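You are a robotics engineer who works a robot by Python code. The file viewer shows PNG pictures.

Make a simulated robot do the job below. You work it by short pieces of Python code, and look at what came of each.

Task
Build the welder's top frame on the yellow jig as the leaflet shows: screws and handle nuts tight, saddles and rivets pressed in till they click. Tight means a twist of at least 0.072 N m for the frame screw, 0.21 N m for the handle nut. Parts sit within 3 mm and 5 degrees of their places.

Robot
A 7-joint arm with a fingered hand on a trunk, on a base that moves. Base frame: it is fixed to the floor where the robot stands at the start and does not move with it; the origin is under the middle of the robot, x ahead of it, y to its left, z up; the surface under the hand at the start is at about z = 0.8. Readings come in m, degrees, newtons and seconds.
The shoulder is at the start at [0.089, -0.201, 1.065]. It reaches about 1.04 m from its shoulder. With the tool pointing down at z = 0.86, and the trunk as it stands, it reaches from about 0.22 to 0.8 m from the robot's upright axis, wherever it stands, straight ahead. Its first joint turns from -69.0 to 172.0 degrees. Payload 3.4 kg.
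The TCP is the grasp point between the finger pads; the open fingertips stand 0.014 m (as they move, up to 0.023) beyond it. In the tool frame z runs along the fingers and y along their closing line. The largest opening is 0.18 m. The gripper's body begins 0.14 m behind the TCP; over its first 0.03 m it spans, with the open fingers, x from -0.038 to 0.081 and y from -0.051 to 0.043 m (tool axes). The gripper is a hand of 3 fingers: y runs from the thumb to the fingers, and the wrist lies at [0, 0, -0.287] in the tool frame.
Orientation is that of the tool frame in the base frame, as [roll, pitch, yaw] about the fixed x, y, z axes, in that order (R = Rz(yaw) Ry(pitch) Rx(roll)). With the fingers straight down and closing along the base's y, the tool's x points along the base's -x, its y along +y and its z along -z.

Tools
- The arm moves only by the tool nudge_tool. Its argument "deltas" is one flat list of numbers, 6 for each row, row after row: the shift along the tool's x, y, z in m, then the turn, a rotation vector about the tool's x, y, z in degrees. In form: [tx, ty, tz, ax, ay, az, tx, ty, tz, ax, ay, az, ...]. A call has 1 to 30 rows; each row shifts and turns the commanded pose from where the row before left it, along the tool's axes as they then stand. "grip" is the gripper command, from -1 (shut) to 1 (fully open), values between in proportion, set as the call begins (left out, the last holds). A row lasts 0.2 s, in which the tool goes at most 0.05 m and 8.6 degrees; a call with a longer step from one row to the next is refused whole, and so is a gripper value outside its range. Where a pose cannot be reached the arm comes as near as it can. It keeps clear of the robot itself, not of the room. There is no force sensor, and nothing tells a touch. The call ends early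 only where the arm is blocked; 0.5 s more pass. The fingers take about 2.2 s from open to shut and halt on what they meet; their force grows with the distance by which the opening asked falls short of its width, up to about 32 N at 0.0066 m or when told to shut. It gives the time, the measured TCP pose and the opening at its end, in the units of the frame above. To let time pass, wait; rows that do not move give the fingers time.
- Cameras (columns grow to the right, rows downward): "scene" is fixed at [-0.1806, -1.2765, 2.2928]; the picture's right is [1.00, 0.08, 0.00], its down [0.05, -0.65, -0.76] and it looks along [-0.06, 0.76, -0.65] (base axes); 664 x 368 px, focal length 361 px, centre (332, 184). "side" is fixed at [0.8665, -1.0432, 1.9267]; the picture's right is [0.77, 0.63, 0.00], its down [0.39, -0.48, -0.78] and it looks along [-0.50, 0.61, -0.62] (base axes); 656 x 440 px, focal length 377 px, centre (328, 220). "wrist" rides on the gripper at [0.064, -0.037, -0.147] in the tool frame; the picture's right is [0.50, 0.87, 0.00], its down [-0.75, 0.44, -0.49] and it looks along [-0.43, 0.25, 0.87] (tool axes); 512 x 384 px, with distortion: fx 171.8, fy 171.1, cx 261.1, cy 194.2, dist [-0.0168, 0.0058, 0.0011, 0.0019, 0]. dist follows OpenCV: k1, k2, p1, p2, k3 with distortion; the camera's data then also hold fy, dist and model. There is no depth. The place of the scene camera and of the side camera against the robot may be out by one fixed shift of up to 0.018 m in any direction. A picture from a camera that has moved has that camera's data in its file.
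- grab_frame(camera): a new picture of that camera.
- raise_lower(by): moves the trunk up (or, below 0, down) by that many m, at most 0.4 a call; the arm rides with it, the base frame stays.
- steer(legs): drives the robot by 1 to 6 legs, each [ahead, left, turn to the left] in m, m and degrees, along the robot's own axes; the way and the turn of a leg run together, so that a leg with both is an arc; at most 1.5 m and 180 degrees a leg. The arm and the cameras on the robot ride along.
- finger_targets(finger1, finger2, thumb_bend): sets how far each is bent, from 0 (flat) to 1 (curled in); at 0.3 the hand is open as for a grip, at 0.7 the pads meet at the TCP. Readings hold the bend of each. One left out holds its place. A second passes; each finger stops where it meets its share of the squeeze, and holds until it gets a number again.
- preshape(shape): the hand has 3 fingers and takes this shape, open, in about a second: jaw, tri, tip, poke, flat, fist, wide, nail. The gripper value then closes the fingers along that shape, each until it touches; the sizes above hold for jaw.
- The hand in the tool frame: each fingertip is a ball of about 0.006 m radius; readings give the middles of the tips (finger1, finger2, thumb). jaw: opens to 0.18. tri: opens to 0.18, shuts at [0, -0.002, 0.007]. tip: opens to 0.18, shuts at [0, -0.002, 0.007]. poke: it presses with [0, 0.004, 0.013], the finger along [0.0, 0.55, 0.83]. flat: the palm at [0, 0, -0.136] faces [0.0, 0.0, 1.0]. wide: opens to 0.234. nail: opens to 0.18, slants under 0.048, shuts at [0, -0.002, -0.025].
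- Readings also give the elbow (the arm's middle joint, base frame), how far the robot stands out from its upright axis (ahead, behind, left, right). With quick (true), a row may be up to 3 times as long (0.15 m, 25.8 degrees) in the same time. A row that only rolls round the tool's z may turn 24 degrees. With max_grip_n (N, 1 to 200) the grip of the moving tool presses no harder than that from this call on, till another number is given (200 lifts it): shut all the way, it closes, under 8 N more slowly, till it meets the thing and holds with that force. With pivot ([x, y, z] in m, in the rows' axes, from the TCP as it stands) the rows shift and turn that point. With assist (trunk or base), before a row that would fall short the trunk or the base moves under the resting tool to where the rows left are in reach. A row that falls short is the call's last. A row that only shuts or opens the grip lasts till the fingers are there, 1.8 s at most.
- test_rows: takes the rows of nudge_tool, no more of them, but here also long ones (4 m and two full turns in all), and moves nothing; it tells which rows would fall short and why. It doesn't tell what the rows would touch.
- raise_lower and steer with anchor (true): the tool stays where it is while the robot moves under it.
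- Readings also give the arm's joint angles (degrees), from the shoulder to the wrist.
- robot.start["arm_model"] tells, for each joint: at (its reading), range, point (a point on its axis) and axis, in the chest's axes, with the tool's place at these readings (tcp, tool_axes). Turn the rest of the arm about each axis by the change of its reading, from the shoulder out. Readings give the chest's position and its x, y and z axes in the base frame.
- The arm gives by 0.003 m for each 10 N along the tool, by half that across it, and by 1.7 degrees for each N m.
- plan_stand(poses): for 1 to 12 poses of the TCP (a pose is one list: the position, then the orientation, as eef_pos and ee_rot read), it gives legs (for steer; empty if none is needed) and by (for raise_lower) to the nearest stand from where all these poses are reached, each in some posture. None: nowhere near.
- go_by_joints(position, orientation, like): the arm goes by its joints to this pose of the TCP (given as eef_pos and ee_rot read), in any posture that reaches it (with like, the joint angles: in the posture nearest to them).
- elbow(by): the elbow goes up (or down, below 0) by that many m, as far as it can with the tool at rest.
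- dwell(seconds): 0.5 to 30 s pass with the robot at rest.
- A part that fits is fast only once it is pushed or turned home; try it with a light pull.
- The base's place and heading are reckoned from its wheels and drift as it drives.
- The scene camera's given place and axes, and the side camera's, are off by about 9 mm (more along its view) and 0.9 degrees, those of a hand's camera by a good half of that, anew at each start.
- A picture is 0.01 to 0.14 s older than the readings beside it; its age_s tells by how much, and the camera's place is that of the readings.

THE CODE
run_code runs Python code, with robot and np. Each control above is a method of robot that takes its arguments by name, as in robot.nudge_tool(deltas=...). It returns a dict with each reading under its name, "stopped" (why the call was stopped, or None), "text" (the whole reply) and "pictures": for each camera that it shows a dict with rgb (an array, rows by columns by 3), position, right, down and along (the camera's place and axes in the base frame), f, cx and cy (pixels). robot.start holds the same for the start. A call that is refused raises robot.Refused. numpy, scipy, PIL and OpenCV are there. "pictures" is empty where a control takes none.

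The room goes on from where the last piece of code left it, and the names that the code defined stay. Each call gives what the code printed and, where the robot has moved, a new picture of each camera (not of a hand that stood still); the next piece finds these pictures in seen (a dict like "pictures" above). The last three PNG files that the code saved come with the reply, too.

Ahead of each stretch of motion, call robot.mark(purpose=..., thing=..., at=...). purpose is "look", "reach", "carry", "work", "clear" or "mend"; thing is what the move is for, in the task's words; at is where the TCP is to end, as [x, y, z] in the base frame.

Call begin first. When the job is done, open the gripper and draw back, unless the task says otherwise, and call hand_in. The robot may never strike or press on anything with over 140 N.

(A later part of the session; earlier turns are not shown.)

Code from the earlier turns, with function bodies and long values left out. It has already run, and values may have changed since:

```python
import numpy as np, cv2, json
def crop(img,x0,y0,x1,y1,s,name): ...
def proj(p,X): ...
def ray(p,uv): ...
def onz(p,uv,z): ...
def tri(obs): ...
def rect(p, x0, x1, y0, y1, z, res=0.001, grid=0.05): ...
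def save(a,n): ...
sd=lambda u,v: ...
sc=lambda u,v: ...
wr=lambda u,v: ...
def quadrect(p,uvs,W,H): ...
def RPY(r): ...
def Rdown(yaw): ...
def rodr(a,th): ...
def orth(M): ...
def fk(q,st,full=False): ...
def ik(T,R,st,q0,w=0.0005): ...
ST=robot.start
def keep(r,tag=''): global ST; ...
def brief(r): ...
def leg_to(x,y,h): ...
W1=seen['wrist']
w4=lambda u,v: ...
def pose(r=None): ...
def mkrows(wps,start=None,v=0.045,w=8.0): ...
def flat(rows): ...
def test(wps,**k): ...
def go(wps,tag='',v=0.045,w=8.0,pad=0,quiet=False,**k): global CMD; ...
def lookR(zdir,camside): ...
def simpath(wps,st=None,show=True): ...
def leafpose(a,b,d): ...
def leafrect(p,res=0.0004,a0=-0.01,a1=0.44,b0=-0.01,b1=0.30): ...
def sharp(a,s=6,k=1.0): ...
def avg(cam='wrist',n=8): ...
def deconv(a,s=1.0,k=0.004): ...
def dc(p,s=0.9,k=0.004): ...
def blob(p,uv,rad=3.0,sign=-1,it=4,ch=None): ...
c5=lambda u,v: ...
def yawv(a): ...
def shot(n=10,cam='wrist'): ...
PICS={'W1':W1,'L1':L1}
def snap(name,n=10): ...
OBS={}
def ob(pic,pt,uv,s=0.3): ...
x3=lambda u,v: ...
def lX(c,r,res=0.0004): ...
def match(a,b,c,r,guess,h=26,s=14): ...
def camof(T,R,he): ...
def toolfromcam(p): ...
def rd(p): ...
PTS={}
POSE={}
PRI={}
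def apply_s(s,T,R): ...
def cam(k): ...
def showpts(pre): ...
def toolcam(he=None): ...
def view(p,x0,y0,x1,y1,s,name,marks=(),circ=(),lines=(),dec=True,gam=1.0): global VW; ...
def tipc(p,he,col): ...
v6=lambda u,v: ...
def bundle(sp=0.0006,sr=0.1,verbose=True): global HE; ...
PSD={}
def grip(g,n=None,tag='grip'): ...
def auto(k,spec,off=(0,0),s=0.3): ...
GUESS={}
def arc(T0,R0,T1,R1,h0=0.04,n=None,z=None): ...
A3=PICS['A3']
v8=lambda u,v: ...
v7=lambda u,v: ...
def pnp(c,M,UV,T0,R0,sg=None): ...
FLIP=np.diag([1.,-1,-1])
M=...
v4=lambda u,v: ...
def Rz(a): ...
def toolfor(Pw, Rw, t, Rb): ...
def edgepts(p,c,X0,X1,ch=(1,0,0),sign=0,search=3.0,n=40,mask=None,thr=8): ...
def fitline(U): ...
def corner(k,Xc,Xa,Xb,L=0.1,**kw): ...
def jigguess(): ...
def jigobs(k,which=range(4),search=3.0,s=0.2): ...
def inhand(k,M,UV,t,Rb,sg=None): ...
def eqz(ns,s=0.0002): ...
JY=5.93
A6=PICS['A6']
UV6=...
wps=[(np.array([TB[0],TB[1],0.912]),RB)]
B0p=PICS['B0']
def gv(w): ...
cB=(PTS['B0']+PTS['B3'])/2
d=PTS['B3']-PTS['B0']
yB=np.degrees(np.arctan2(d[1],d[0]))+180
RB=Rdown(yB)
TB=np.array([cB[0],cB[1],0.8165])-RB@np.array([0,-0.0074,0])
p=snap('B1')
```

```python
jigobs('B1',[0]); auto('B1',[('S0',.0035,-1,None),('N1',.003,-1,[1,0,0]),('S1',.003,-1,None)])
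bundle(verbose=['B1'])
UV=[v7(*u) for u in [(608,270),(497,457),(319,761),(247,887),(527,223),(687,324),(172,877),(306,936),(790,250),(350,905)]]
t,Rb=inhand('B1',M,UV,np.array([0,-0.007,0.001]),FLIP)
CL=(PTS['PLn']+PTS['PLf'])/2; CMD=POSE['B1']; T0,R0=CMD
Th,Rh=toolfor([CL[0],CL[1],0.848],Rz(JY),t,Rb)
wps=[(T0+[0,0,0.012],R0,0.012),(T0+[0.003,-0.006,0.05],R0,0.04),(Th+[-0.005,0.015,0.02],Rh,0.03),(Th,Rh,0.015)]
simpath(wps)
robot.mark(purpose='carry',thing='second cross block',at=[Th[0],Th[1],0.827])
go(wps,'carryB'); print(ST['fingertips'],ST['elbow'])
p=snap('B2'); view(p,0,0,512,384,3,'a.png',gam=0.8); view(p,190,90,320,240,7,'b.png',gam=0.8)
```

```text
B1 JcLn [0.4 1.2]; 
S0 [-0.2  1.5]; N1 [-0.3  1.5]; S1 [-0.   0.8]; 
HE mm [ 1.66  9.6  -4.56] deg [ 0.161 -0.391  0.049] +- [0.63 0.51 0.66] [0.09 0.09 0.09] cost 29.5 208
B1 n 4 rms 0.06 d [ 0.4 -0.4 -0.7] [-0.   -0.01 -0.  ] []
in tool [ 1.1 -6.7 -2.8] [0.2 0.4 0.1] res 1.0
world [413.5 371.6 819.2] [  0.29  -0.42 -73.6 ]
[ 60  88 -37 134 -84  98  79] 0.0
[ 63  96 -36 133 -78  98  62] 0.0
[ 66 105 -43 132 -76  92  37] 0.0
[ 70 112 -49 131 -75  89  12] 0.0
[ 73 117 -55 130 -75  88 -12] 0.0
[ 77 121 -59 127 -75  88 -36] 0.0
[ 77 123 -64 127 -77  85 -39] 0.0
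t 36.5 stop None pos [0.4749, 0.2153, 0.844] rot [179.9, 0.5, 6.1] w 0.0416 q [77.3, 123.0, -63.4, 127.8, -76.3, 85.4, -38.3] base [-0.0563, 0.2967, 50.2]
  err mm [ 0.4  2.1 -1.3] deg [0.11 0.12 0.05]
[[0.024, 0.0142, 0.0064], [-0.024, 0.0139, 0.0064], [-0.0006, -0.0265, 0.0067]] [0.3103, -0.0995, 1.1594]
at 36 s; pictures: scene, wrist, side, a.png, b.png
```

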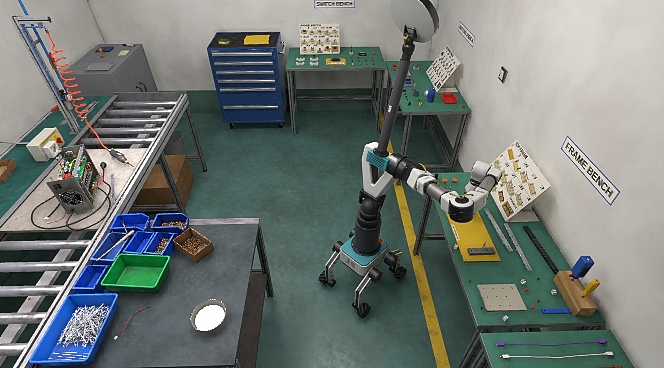

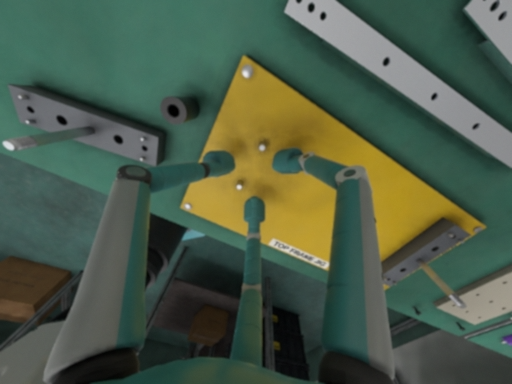

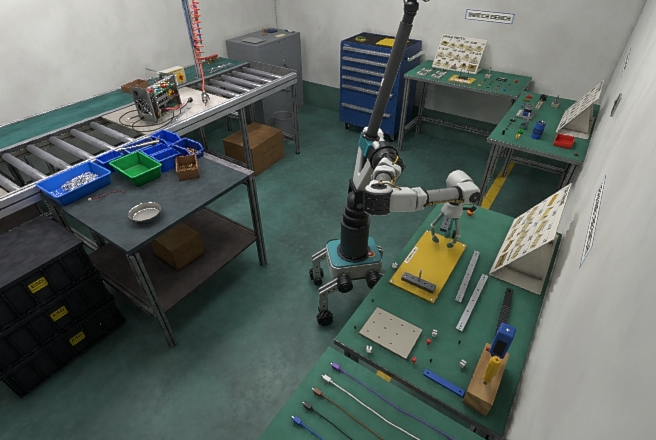

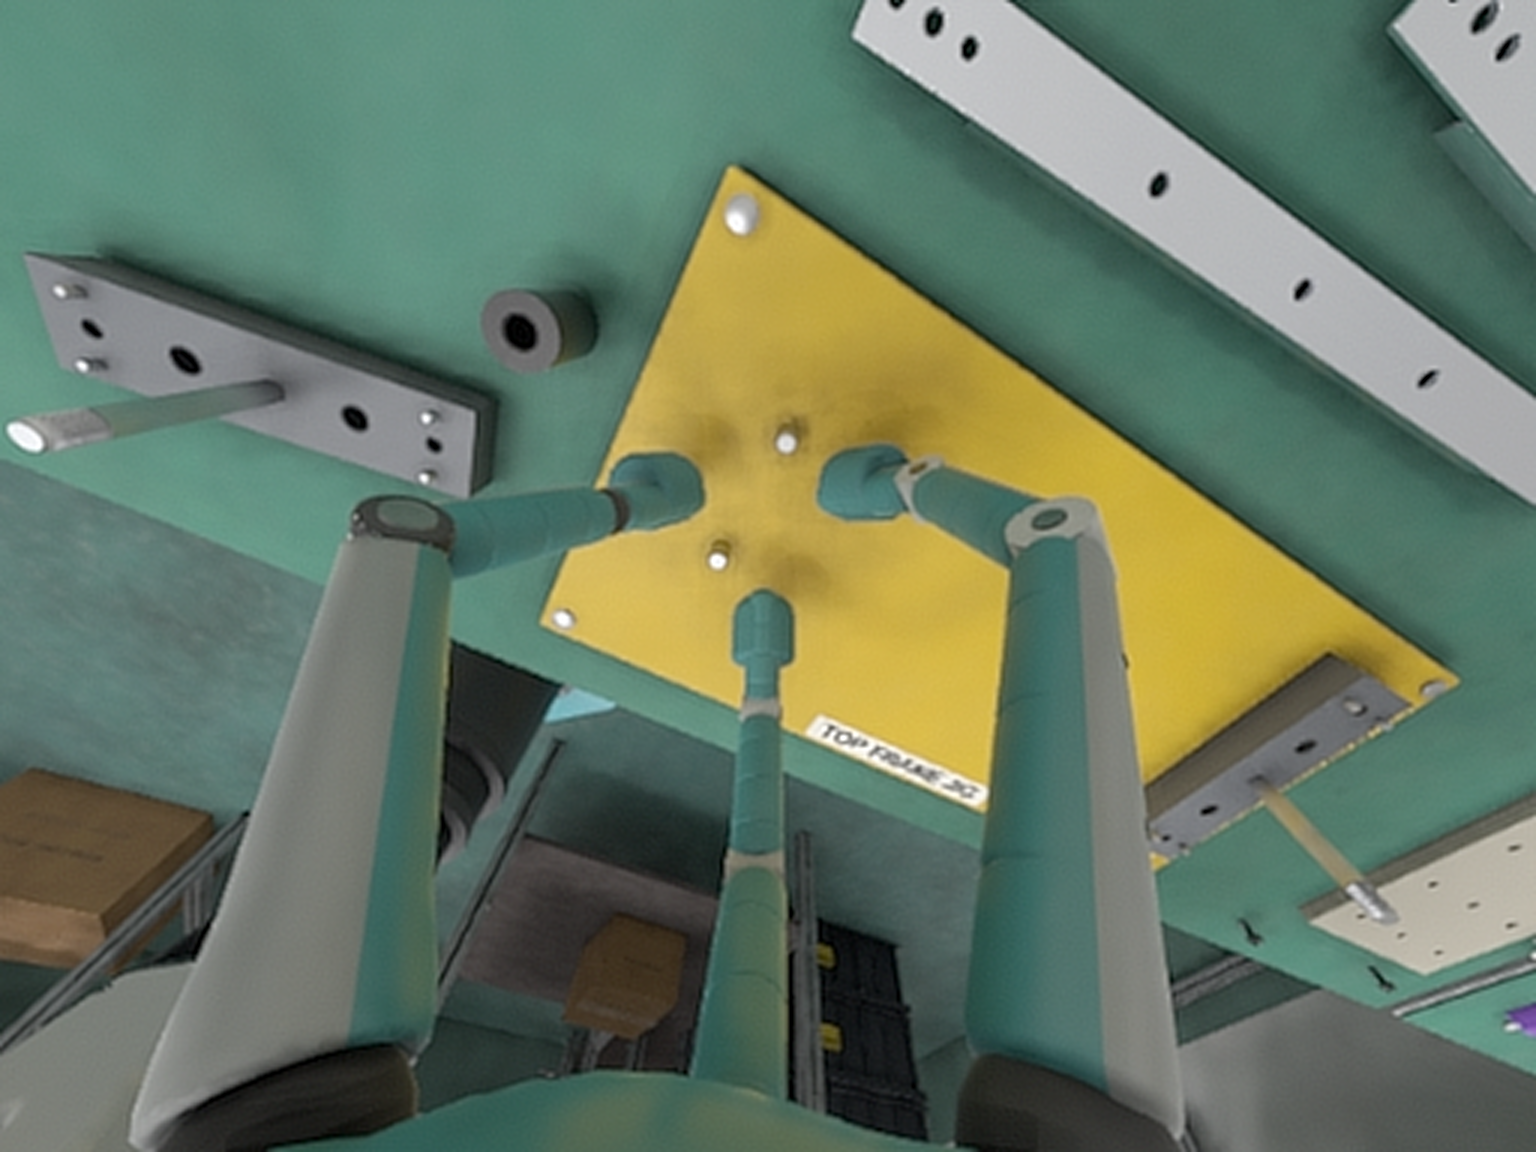

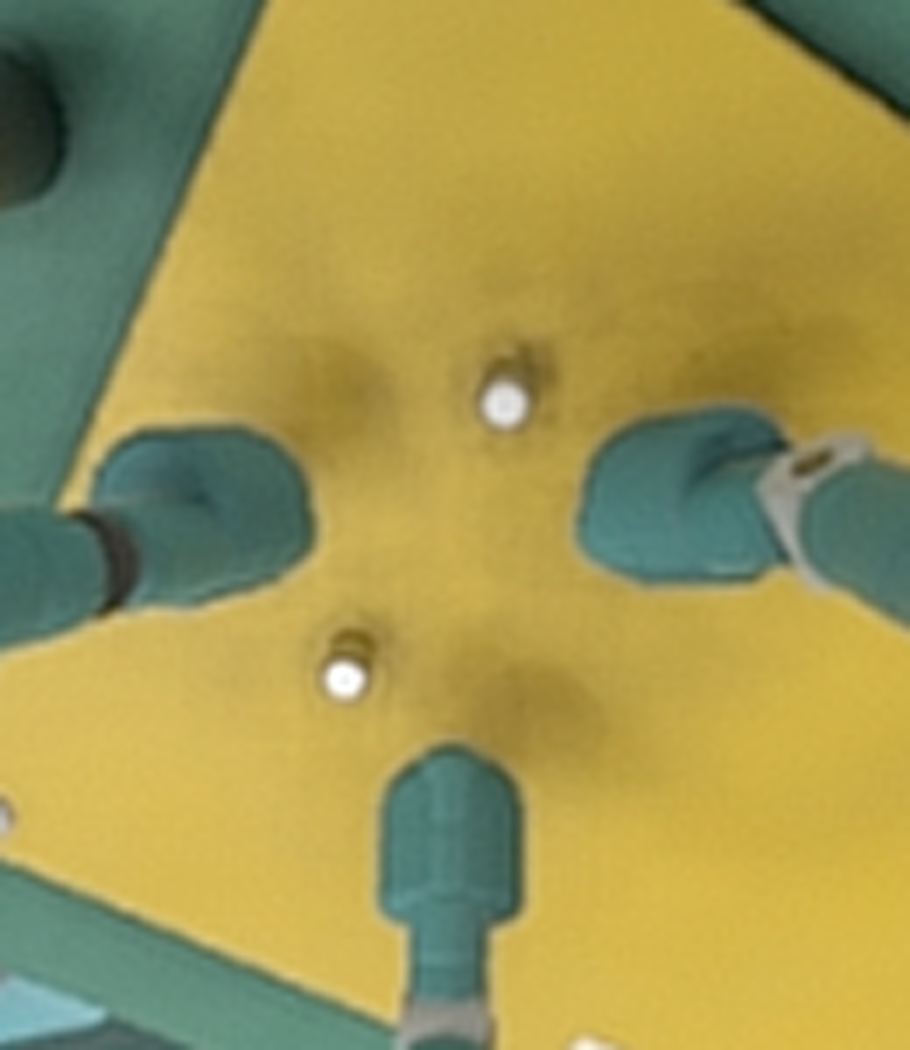

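```python
B2p=PICS['B2']
jigobs('B2'); auto('B2',[('S0',.0035,-1,None),('PLn',.003,1,[0,0,1]),('PLf',.003,1,[0,0,1]),('R1',.0023,-1,None),('R2',.002,-1,None),('Q4',.002,-1,None)])
ob('B2','C1',blob(B2p,x3(1209,810),3.4)); ob('B2','C0',blob(B2p,x3(1166,838),2.0),0.5); ob('B2','Cstud',x3(1385,917),0.6); ob('B2','C2',blob(B2p,x3(1306,747),4))
bundle(verbose=['B2']); showpts(('C','PL','Jc'))
c=cam('B2'); HB=np.array([onz(c,blob(B2p,x3(*u),r_),0.8174) for u,r_ in [((434,444),3.8),((355,418),5.5),((185,360),6.5),((91,328),5)]]); print(HB*1e3)
cB=HB.mean(0); d=HB[3]-HB[0]; yB=np.degrees(np.arctan2(d[1],d[0]))+180; print(cB,yB)
```

```text
B2 JcLn [-0.5 -0.2]; B2 JcLf [-0.5 -0.3]; B2 JcRf [-1.  -0.2]; 
S0 [-0.5 -0.7]; PLn [-0.8 -0.3]; PLf [-0.7 -0.5]; R1 [-0.7  0.3]; R2 [-0.6  0.1]; Q4 [-1.4 -0.7]; 
HE mm [ 1.41  9.88 -4.59] deg [ 0.202 -0.357  0.007] +- [0.41 0.36 0.64] [0.07 0.06 0.07] cost 33.5 229
B2 n 12 rms 0.13 d [ 0.1 -0.2  0.3] [ 0.   -0.03  0.06] []
PLf [500.7 222.9 821.2]
PLn [449.  217.5 821.2]
JcLn [369.9 262.8 809.4]
JcLf [553.8 281.8 809.3]
JcRn [ 409.4 -114.2  809.2]
JcRf [593.8 -95.5 809.2]
C0 [452.2 -57.8 827.1]
C1 [479.4 -53.4 828. ]
Cstud [503.6 -51.5 889.2]
[[427.04586439 322.20335565 817.4       ]
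 [420.28351588 347.45215225 817.4       ]
 [406.65998694 397.78423856 817.4       ]
 [399.85241958 422.9175445  817.4       ]]
[0.41346045 0.37258932 0.8174    ] 285.10990059693603
at 36 s; pictures: none, as the robot has not moved
```

```python
CMD=POSE['B2']; T0,R0=CMD
RB=Rdown(yB); TB=np.array([cB[0],cB[1],0.8155])-RB@np.array([0,-0.0074,0])
robot.mark(purpose='mend',thing='second cross block',at=TB.tolist())
go([(T0+[-0.01,0.03,0.045],Rdown(350)),(np.array([TB[0],TB[1],0.908]),RB),(TB+[0,0,0.02],RB,0.04),(TB,RB,0.012)],'downB2',grip=-0.2)
grip(-1,10)
T0,R0=CMD
robot.mark(purpose='carry',thing='second cross block',at=[Th[0],Th[1],0.827])
go([(T0+[0,0,0.016],R0,0.008)],'liftB'); print(ST['fingertips'])
p=snap('B3'); view(p,190,90,320,240,7,'b.png',gam=0.8)
```

```text
t 40.1 stop None pos [0.4045, 0.3686, 0.8162] rot [-180.0, -0.4, -74.9] w 0.0706 q [60.4, 87.3, -37.9, 135.2, -85.3, 98.2, 82.6] base [-0.0563, 0.2967, 50.2]
  err mm [-1.8 -2.1  0.7] deg [-0.39 -0.1  -0.01]
t 41.7 stop None pos [0.4041, 0.3682, 0.8163] rot [-179.9, -0.3, -75.1] w 0.0402 q [60.4, 87.4, -37.9, 135.3, -85.3, 98.1, 82.6] base [-0.0563, 0.2967, 50.2]
  tips [[0.0186, 0.0119, 0.0078], [-0.0218, 0.0126, 0.0075], [-0.0003, -0.033, 0.0081]] err [-2.2 -2.5  0.8]
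t 42.8 stop None pos [0.4063, 0.371, 0.8307] rot [-179.9, -0.3, -75.1] w 0.039 q [61.9, 86.4, -36.4, 134.6, -83.6, 100.7, 82.8] base [-0.0563, 0.2967, 50.2]
  err mm [-0.   0.3 -0.8] deg [-0.26 -0.17 -0.21]
[[0.0094, 0.0089, 0.0061], [-0.0118, 0.0092, 0.0051], [0.0002, -0.0333, 0.0074]]
at 43 s; pictures: scene, wrist, side, b.png
```

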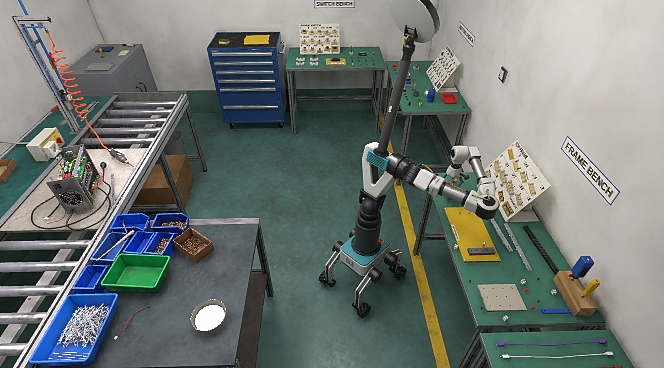

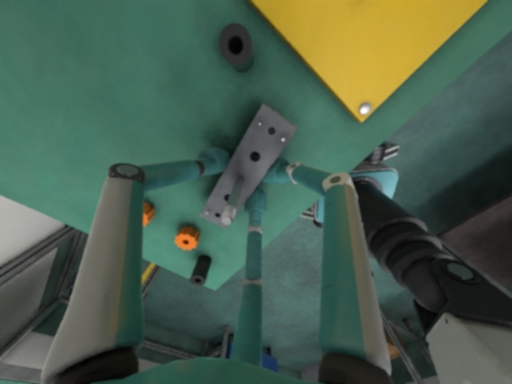

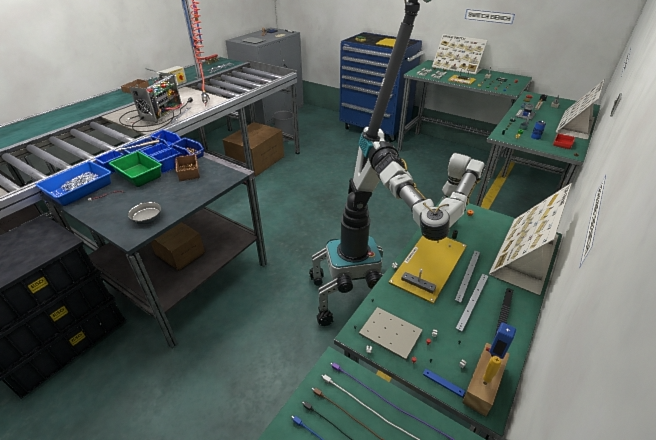

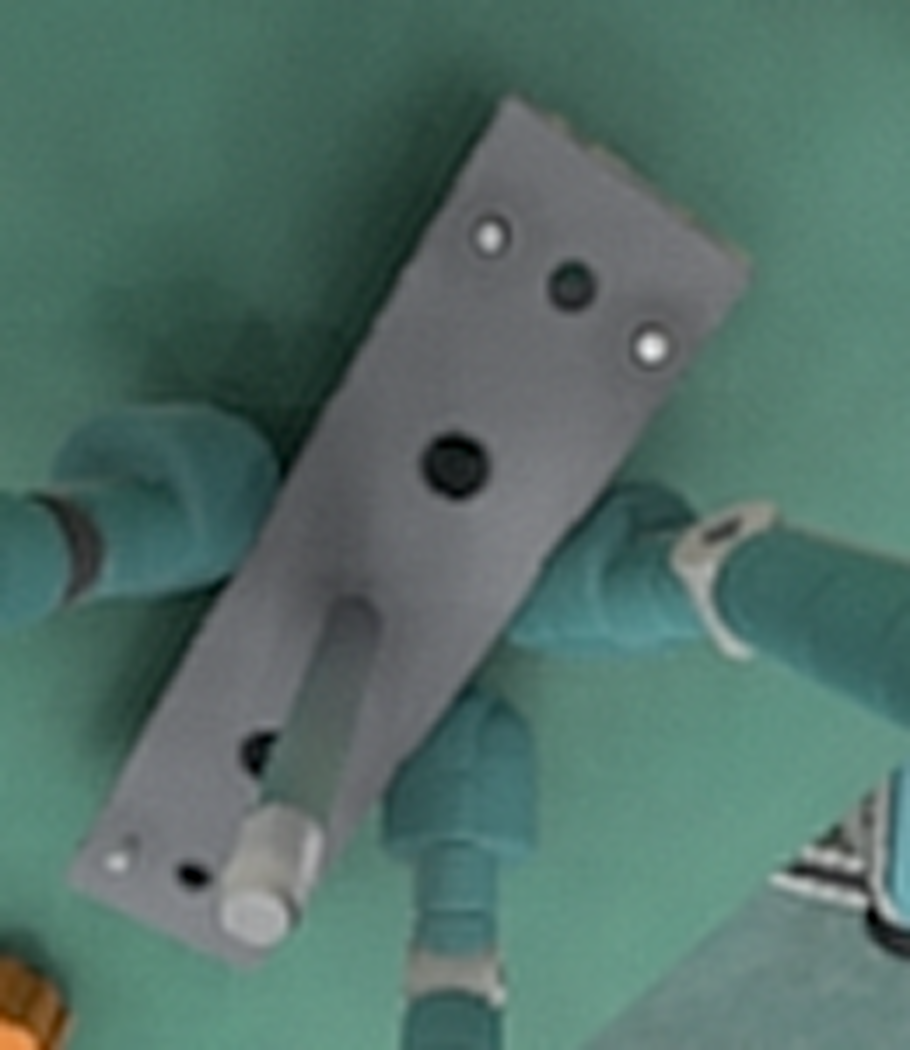

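```python
UV=[v7(*u) for u in [(572,286),(456,466),(267,754),(194,874),(490,236),(651,347),(119,859),(752,265),(256,917)]]
M9=[M[i] for i in (0,1,2,3,4,5,6,8,9)]
jigobs('B3',[0]); auto('B3',[('S0',.0035,-1,None),('N1',.003,-1,[1,0,0]),('S1',.003,-1,None)]); bundle(verbose=['B3'])
t,Rb=inhand('B3',M9,UV,t,Rb)
CL=(PTS['PLn']+PTS['PLf'])/2; T0,R0=CMD
Th,Rh=toolfor([CL[0],CL[1],0.846],Rz(JY),t,Rb)
wps=[(T0+[0.003,-0.006,0.037],R0,0.02),(Th+[-0.005,0.015,0.024],Rh,0.03),(Th,Rh,0.015)]
go(wps,'carryB'); print(ST['fingertips'],ST['elbow'])
p=snap('B4'); view(p,0,0,512,384,2,'a.png',gam=0.8); view(p,190,90,320,240,7,'b.png',gam=0.8)
```

```text
B3 JcLn [ 0.3 -0.3]; 
S0 [ 0.4 -0.4]; N1 [ 0.3 -0. ]; S1 [ 0.3 -0.1]; 
HE mm [ 1.37  9.87 -4.61] deg [ 0.205 -0.353  0.003] +- [0.4  0.36 0.64] [0.07 0.06 0.07] cost 33.7 237
B3 n 4 rms 0.04 d [0.  0.3 0. ] [-0.01  0.01 -0.02] []
in tool [ -2.2 -11.9  -2.9] [-0.8  2.7  2.7] res 0.8
world [417.4 375.8 834. ] [ -0.64  -2.95 -77.68]
t 46.3 stop None pos [0.4797, 0.2086, 0.8419] rot [-179.4, 2.7, 8.4] w 0.0402 q [76.7, 123.0, -64.6, 125.4, -74.9, 85.3, -43.4] base [-0.0563, 0.2967, 50.2]
  err mm [ 1.1 -0.2 -0.9] deg [-0.3   0.01 -0.23]
[[0.0091, 0.0084, 0.0061], [-0.0125, 0.0067, 0.0053], [0.0005, -0.0337, 0.0065]] [0.3131, -0.1006, 1.1611]
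at 46 s; pictures: scene, wrist, side, a.png, b.png
```

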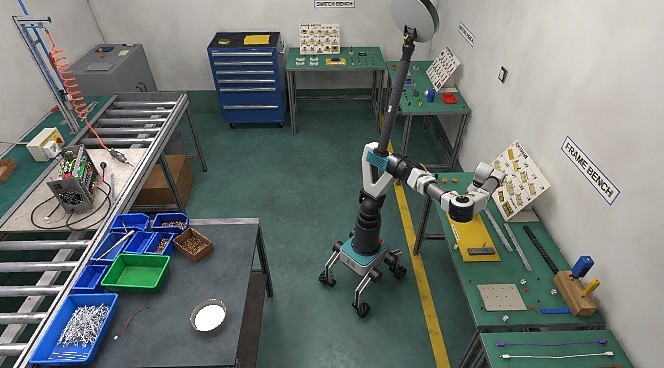

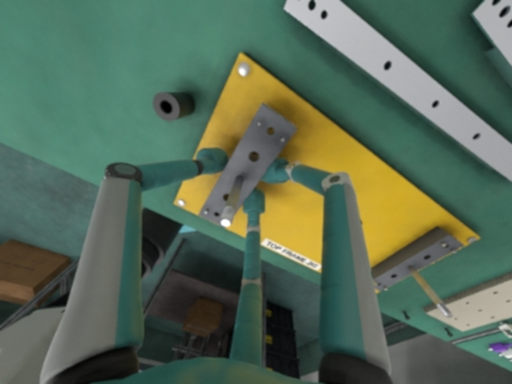

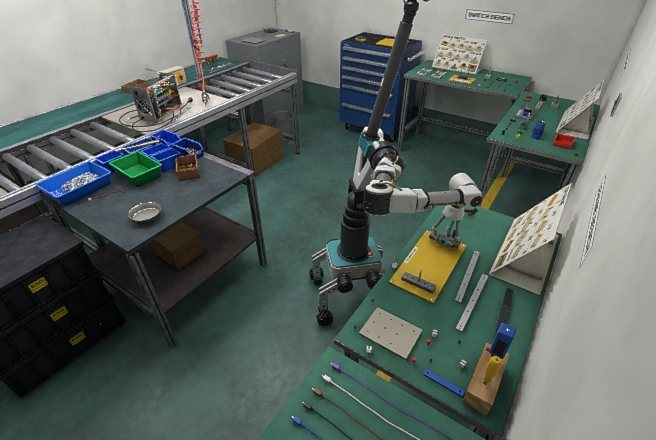

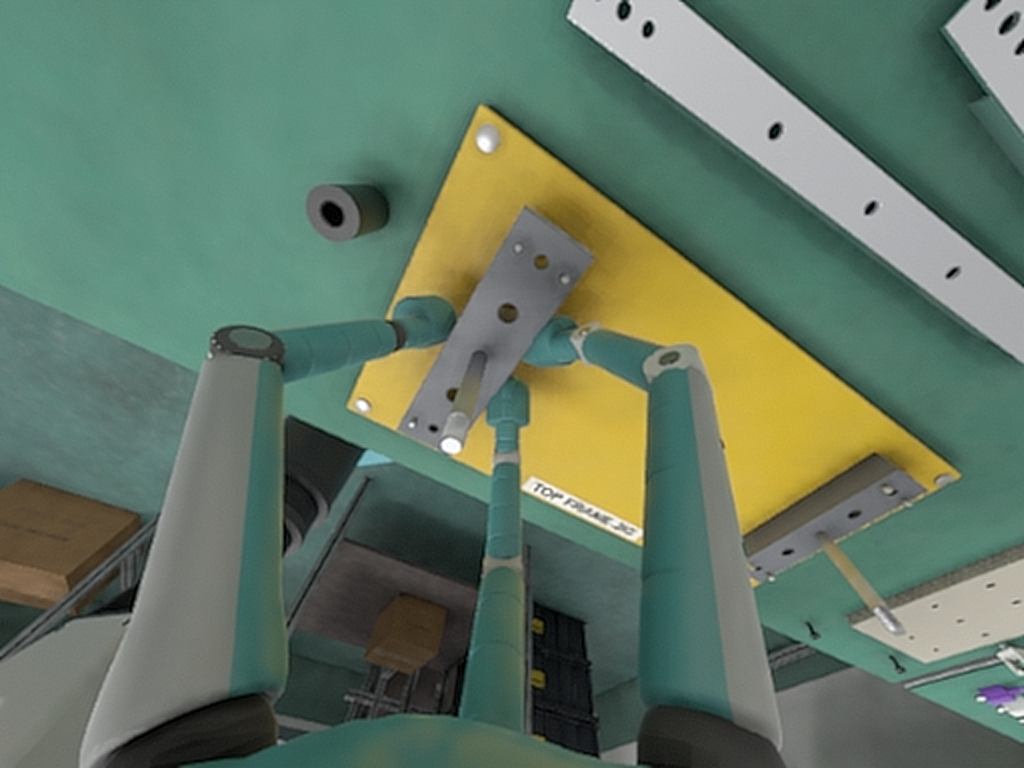

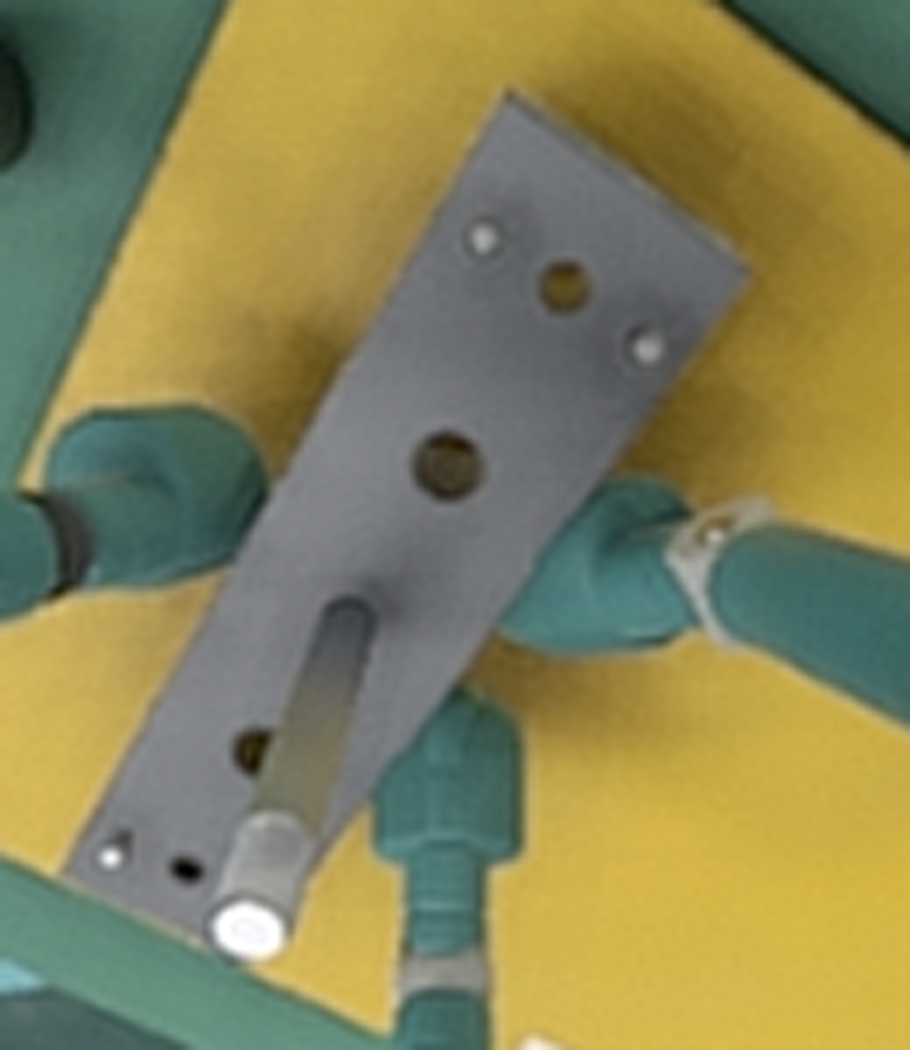

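```python
B4p=PICS['B4']; x2=lambda u,v:((u+.5)/2-.5,(v+.5)/2-.5)
for n,a,b in [('Q3',(1303,289),(872,208)),('Q5',(1428,378),(953,272))]:
    ob('B2',n+'b',blob(B2p,x3(*a),5)); ob('B4',n+'b',blob(B4p,x2(*b),5))
jigobs('B4'); auto('B4',[('S0',.0035,-1,None),('R1',.0023,-1,None),('R2',.002,-1,None),('Q4',.002,-1,None),('C1',.0035,-1,None)]); bundle(verbose=['B4'])
UV=[v7(*u) for u in [(564,287),(448,466),(259,752),(186,869),(483,237),(647,348),(112,856),(752,268),(248,930)]]
t,Rb=inhand('B4',M9,UV,t,Rb); CL=(PTS['PLn']+PTS['PLf'])/2; print(CL)
CMD=POSE['B4']; Th,Rh=toolfor([CL[0],CL[1],0.8425],Rz(JY),t,Rb); print(np.round((Th-CMD[0])*1e3,1))
go([(Th,Rh),(Th-[0,0,0.009],Rh,0.003)],'insB')
p=snap('B5'); view(p,190,90,320,240,7,'b.png',gam=0.8); print(ST['fingertips'])
```

```text
B4 JcLn [0.6 0.2]; B4 JcLf [1.1 0.4]; B4 JcRf [0.5 0.4]; 
S0 [1. 0.]; R1 [ 0.9 -7.1]; R2 [1.  0.6]; Q4 [0.6 0.4]; C1 [0.  0.5]; 
HE mm [ 1.45  9.78 -4.54] deg [ 0.207 -0.369  0.002] +- [0.34 0.31 0.63] [0.06 0.06 0.07] cost 82.5 255
B4 n 10 rms 1.56 d [-0.2  0.4 -0.1] [ 0.03 -0.    0.03] [('R1', [0.2, 7.0])]
in tool [ -2.2 -13.   -3.5] [0.  3.8 3. ] res 1.0
world [474.8 220.8 846.3] [ 0.59 -1.01  5.41]
[0.47493718 0.220072   0.82109959]
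[ 0.2 -0.7 -3.7]
t 47.5 stop None pos [0.4797, 0.2081, 0.8308] rot [-179.9, 3.8, 9.0] w 0.0402 q [75.8, 122.0, -65.9, 124.9, -75.7, 84.6, -43.9] base [-0.0563, 0.2967, 50.2]
  err mm [0.8 0.6 1. ] deg [0.02 0.05 0.03]
[[0.0101, 0.0078, 0.0061], [-0.0125, 0.0067, 0.0053], [0.0005, -0.0337, 0.0065]]
at 48 s; pictures: scene, wrist, side, b.png
```

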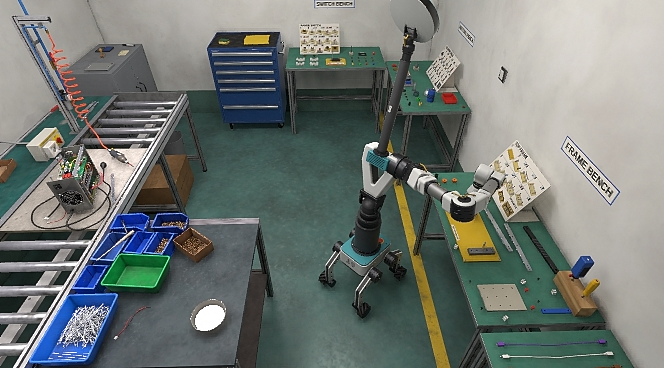

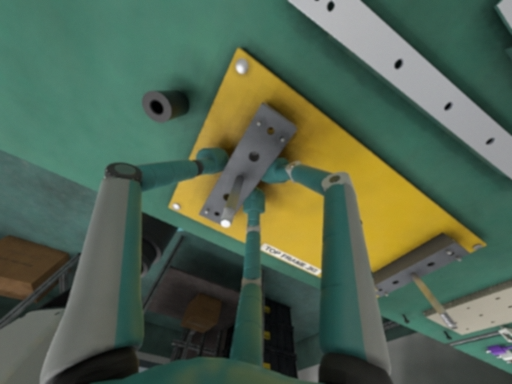

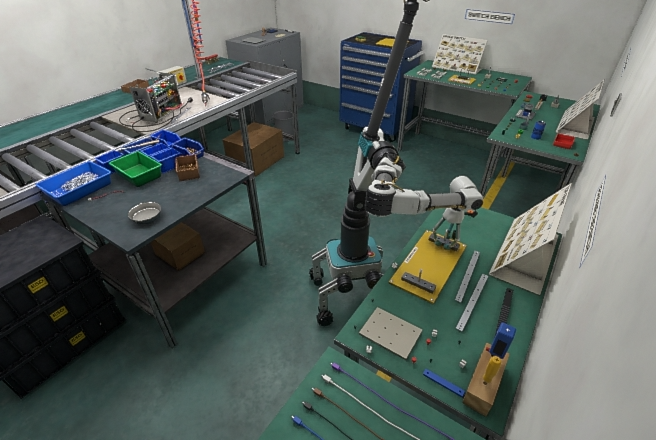

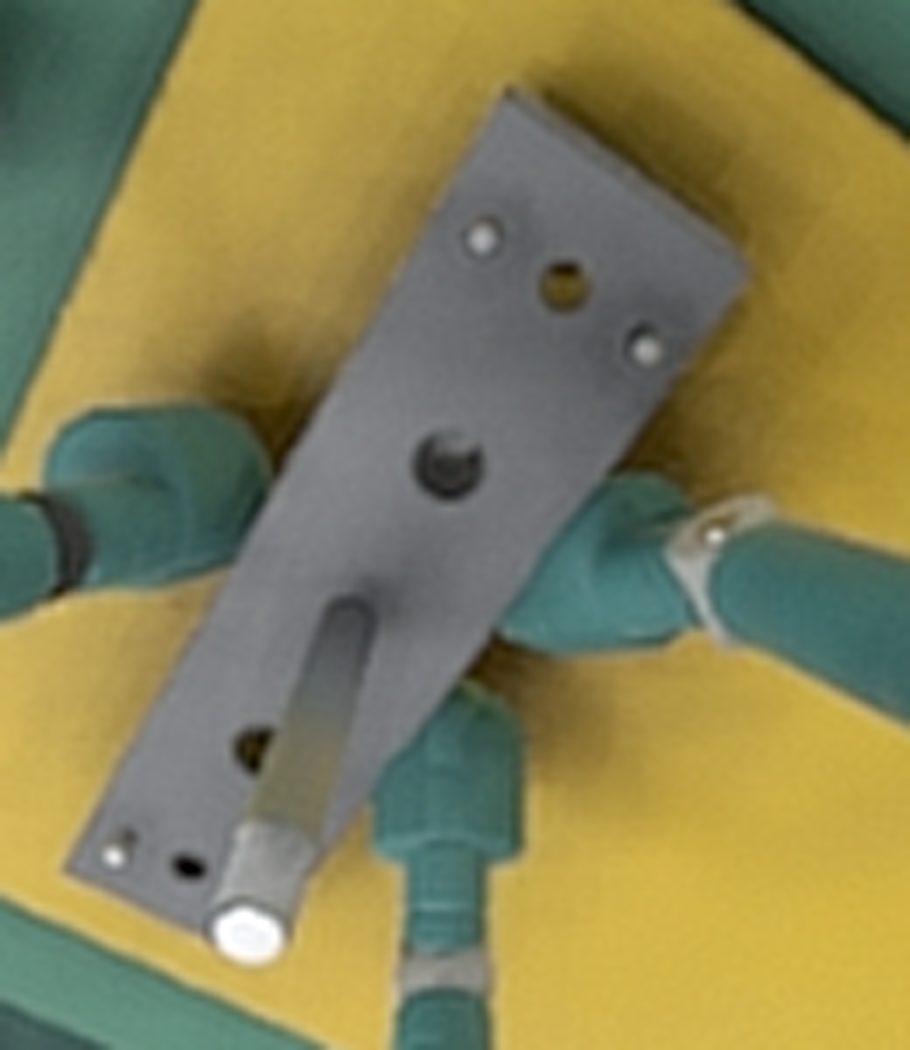

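```python
del OBS[('B4','R1')]
T0,R0=CMD
go([(T0-[0,0,0.0075],R0,0.004)],'seatB')
robot.mark(purpose='clear',thing='second cross block',at=(T0+[0,0,0.075]).tolist())
grip(-0.25)
T0,R0=CMD
c1=(PTS['R1']+PTS['Q1'])/2; d=PTS['Q1']-PTS['R1']; y1=np.degrees(np.arctan2(d[1],d[0]))%360; print(c1,y1,np.linalg.norm(d))
R1_=Rdown(y1); TR1=np.array([c1[0],c1[1],0.8145])-R1_@np.array([0,-0.006,0])
go([(T0+[0,0,0.03],R0,0.03),(T0+[0,0,0.088],Rdown(0))],'upB')
p=snap('B6'); view(p,0,0,512,384,3,'a.png',gam=0.8)
```

```text
t 48.3 stop None pos [0.4788, 0.2091, 0.8254] rot [-179.8, 3.7, 9.0] w 0.0405 q [75.6, 121.9, -66.7, 125.1, -76.2, 83.7, -43.7] base [-0.0562, 0.2967, 50.2]
  err mm [-0.1  1.6  3.1] deg [ 0.14 -0.03  0.03]
t 50.0 stop None pos [0.4785, 0.2077, 0.8263] rot [-180.0, 3.3, 9.1] w 0.0726 q [75.5, 122.0, -66.6, 125.3, -76.4, 83.6, -43.7] base [-0.0563, 0.2967, 50.2]
  tips [[0.0442, 0.0239, 0.0056], [-0.0343, 0.0198, 0.0072], [0.0001, -0.0408, 0.0068]] err [-0.4  0.2  4. ]
[0.6322664  0.12014059 0.8107776 ] 280.08165874930773 0.27365296355392554
t 51.2 stop None pos [0.4762, 0.2083, 0.9097] rot [-180.0, -0.4, 0.2] w 0.0677 q [76.6, 125.0, -53.0, 125.0, -70.0, 92.6, -34.4] base [-0.0563, 0.2967, 50.2]
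  err mm [-2.7  0.8 -0.6] deg [ 0.  -0.4  0.2]
at 51 s; pictures: scene, wrist, side, a.png
```

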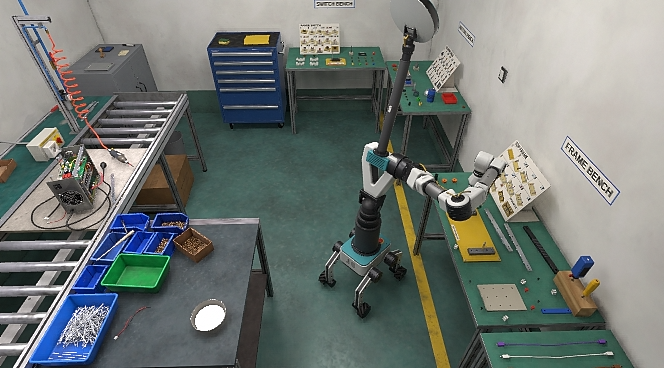

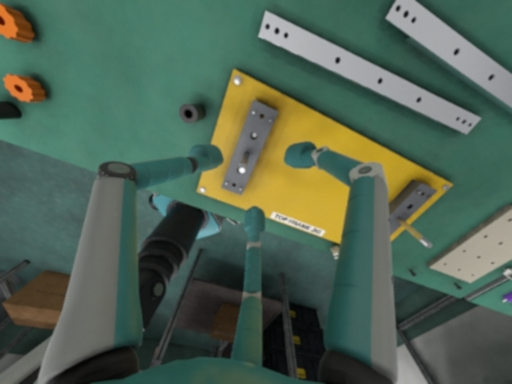

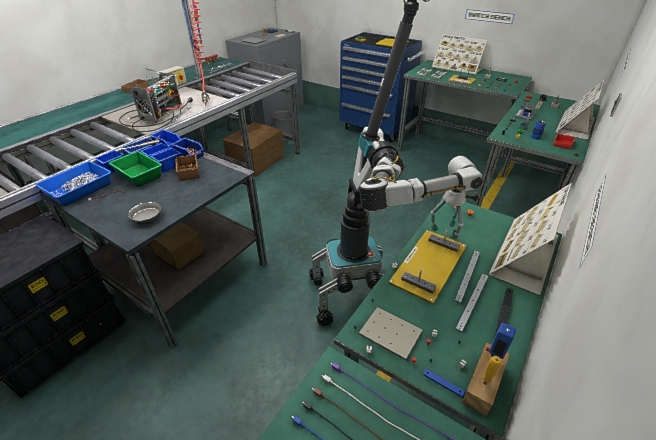

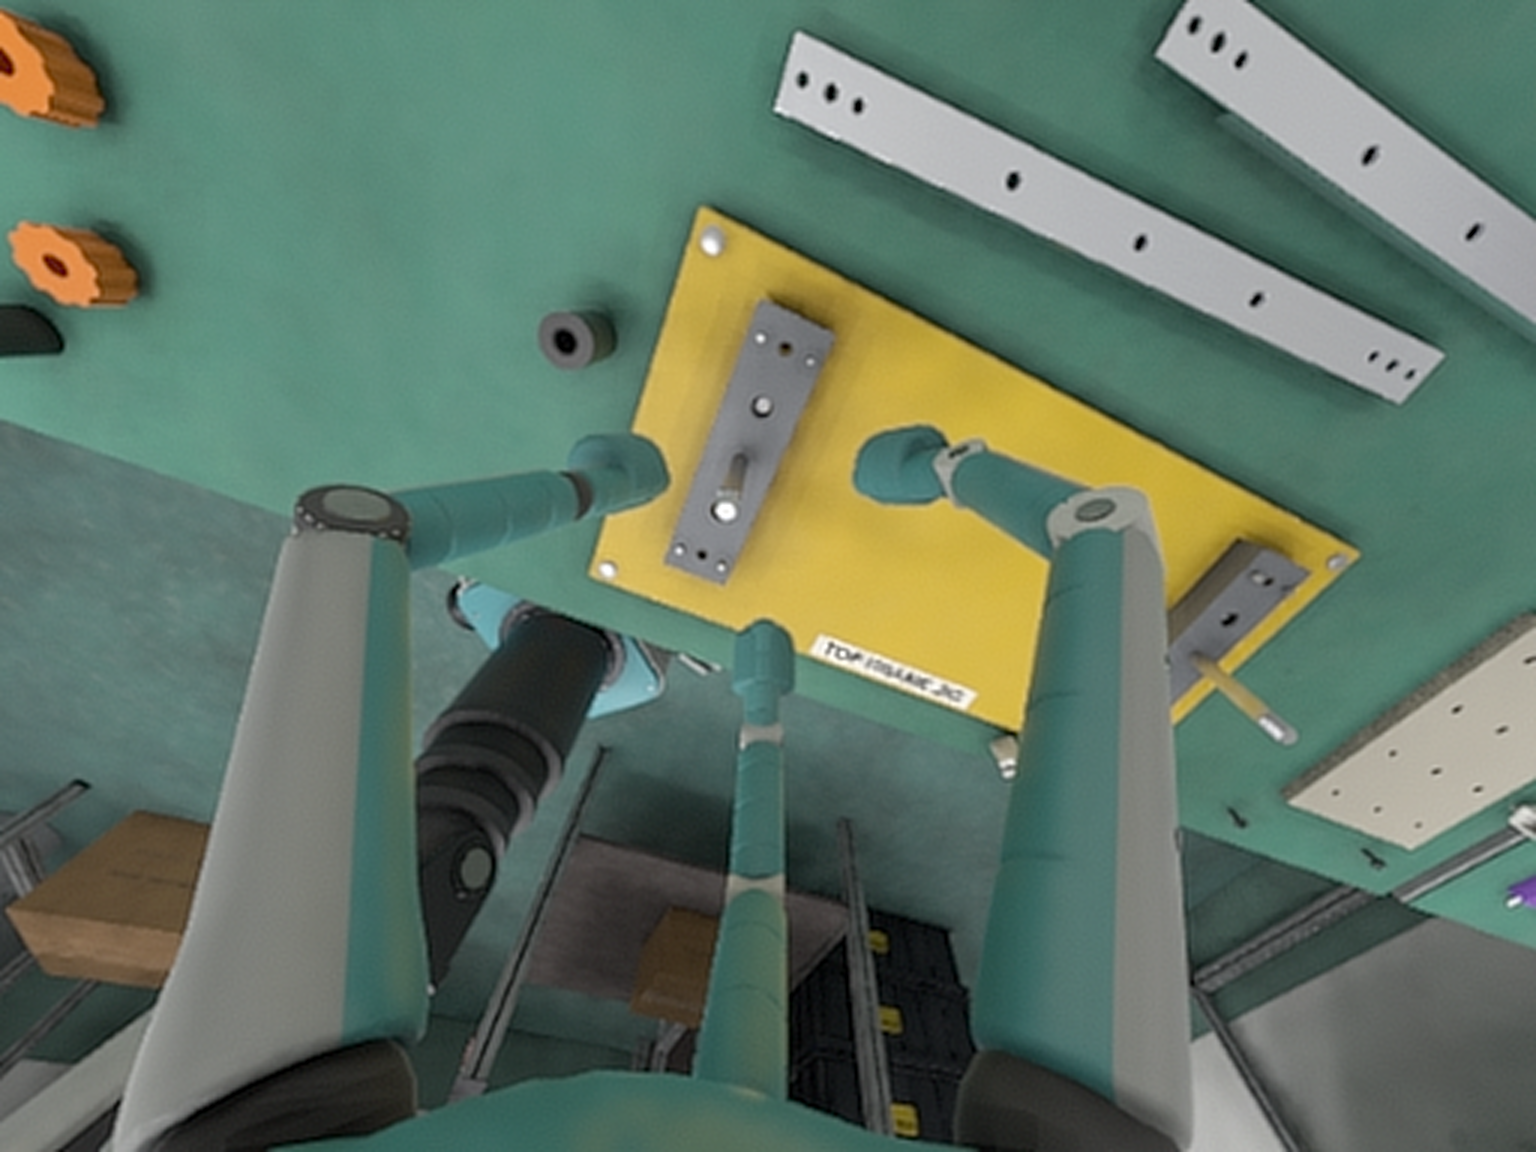

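```python
B6=PICS['B6']
for (k,n) in list(OBS):
    if n=='Q3b': OBS[(k,'Q3')]=OBS.pop((k,n))
    if n=='Q5b': OBS[(k,'Q5')]=OBS.pop((k,n))
del OBS[('A3','Q3')]
PTS['Q3']=PTS.pop('Q3b'); PTS['Q5']=PTS.pop('Q5b'); ob('A3','Q5',blob(A3,x3(689,726),2.5)); ob('A6','Q3',blob(A6,x3(835,756),2.5))
eqz(['Q4','Q3','Q5'],0.0003)
jigobs('B6'); auto('B6',[('S0',.0035,-1,None),('R0',.002,-1,None),('R1',.0023,-1,None),('R2',.002,-1,None),('Q0',.0016,-1,None),('Q1',.0016,-1,None),('Q2',.0016,-1,None),('Q3',.002,-1,None),('Q4',.002,-1,None),('Q5',.002,-1,None),('N1',.003,-1,[1,0,0])])
ob('B6','C2',blob(B6,x3(1229,619),3.6)); ob('B6','Cstud',x3(1289,738),0.6)
for n,a,r_,b in [('U0',(1194,25),4,(817,816)),('U1',(1218,42),4.5,(808,811)),('U2',(1241,60),4,(798,806)),('U3',(1371,155),5,(720,770)),('U4',(1473,232),5,(641,735))]:
    ob('B6',n,blob(B6,x3(*a),r_))
    if n in('U3','U4'): ob('A6',n,blob(A6,x3(*b),2.5))
    PRI[n]=(onz(cam('B6'),OBS[('B6',n)][0],0.811),np.array([.01,.01,.0003]))
for n,b in [('U5',(557,696)),('U6',(456,649)),('U7',(438,641)),('U8',(419,633))]:
    ob('A6',n,blob(A6,x3(*b),2.5)); PRI[n]=(onz(cam('A6'),OBS[('A6',n)][0],0.811),np.array([.01,.01,.0003]))
for n,u,r_,sg,z in [('D3',(785,348),3.4,-1,.8273),('D0',(702,554),2.6,-1,.8273),('Dstud',(725,510),5,1,.8892),('Dfo',(760,338),2.2,1,.832),('Dfi',(810,361),2.2,1,.832),('Dno',(680,550),2.2,1,.832),('Dni',(721,567),2.2,1,.832)]:
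    ob('B6',n,blob(B6,x3(*u),r_,sg),0.4); PRI[n]=(onz(cam('B6'),OBS[('B6',n)][0],z),np.array([.01,.01,.002]))
ob('A6','C3',UV6[2]); PRI['C3']=(onz(cam('A6'),UV6[2],.8273),np.array([.01,.01,.0005]))
bundle(verbose=['B6','A6']); showpts(('R','Q','U','C','D','P'))
```

```text
B6 JcLn [-0.3  0.3]; B6 JcLf [-0.5  0.4]; B6 JcRf [0.1 0.6]; 
S0 [-0.4  0.5]; R0 [-0.3  1. ]; R1 [-0.2  0.8]; R2 [-0.3  0.5]; Q0 [-0.3  0.4]; Q1 [-0.4  0.4]; Q2 [-0.2  0.3]; Q3 [0.9 0.5]; Q4 [-0.2  0.5]; Q5 [0.4 0.7]; N1 [0.3 0.9]; 
HE mm [ 1.35  9.86 -4.75] deg [ 0.252 -0.359  0.018] +- [0.3  0.28 0.45] [0.05 0.05 0.06] cost 39.7 328
A6 n 21 rms 0.13 d [0.1 0.4 0. ] [ 0.02 -0.02 -0.06] []
B6 n 28 rms 0.11 d [ 0.4 -0.1 -0.3] [ 0.06 -0.03 -0.01] []
R0 [606.2 265.6 810.7]
R1 [608.2 254.7 810.7]
PLf [500.7 222.8 821.4]
PLn [449.  217.4 821.4]
R2 [610.1 243.9 810.8]
PRn [477.4 -54.4 821.4]
PRf [529.1 -49.  821.4]
Q0 [657.9 -25.3 810.8]
Q1 [656.1 -14.6 810.7]
Q2 [654.2  -3.8 810.7]
Q4 [621.6 179.  810.6]
C0 [452.1 -57.9 827.3]
C1 [479.  -53.4 828.3]
Cstud [503.6 -51.8 889.7]
Q3 [632.1 120.1 810.5]
Q5 [642.7  61.1 810.5]
C3 [555.7 -45.4 827.3]
C2 [529.8 -49.1 827.6]
U0 [685.9 154.4 811. ]
U1 [687.1 143.4 811. ]
U2 [688.1 132.5 811. ]
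U3 [694.6  67.1 811. ]
U4 [700.6   7.7 811. ]
U5 [706.6 -52.2 811. ]
U6 [ 713.6 -117.6  811. ]
U7 [ 714.4 -128.6  811. ]
U8 [ 716.  -139.5  811. ]
D3 [526.3 226.3 827.3]
D0 [422.3 214.9 827.3]
Dstud [473.6 220.  889.2]
Dfo [524.6 237.1 832. ]
Dfi [526.9 214.9 832. ]
Dno [420.7 226.1 832. ]
Dni [422.6 203.8 832. ]
at 51 s; pictures: none, as the robot has not moved
```

```python
CMD=POSE['B6']
c1=PTS['Q3'].copy(); d=PTS['Q1']-PTS['R1']; y1=np.degrees(np.arctan2(d[1],d[0]))%360
R1_=Rdown(y1); TR1=np.array([c1[0],c1[1],0.8145])-R1_@np.array([0,-0.0075,0])
robot.mark(purpose='reach',thing='first rail',at=TR1.tolist())
go([(np.array([0.56,0.16,0.905]),Rdown(315)),(TR1+[0,0,0.045],R1_),(TR1+[0,0,0.02],R1_,0.02)],'preR1',grip=gv(0.052))
p=snap('R10'); view(p,0,0,512,384,2,'a.png',gam=0.8)
RH=[('Q3',.002,-1,None),('Q4',.002,-1,None),('Q5',.002,-1,None),('Q2',.0016,-1,None),('R2',.0016,-1,None),('R1',.0016,-1,None)]
```

```text
t 54.6 stop None pos [0.627, 0.1204, 0.835] rot [179.9, 0.3, -79.8] w 0.051 q [65.1, 122.2, -65.2, 98.6, -71.9, 78.6, 19.1] base [-0.0563, 0.2967, 50.2]
  err mm [2.3 1.6 0.5] deg [0.28 0.15 0.1 ]
at 55 s; pictures: scene, wrist, side, a.png
```

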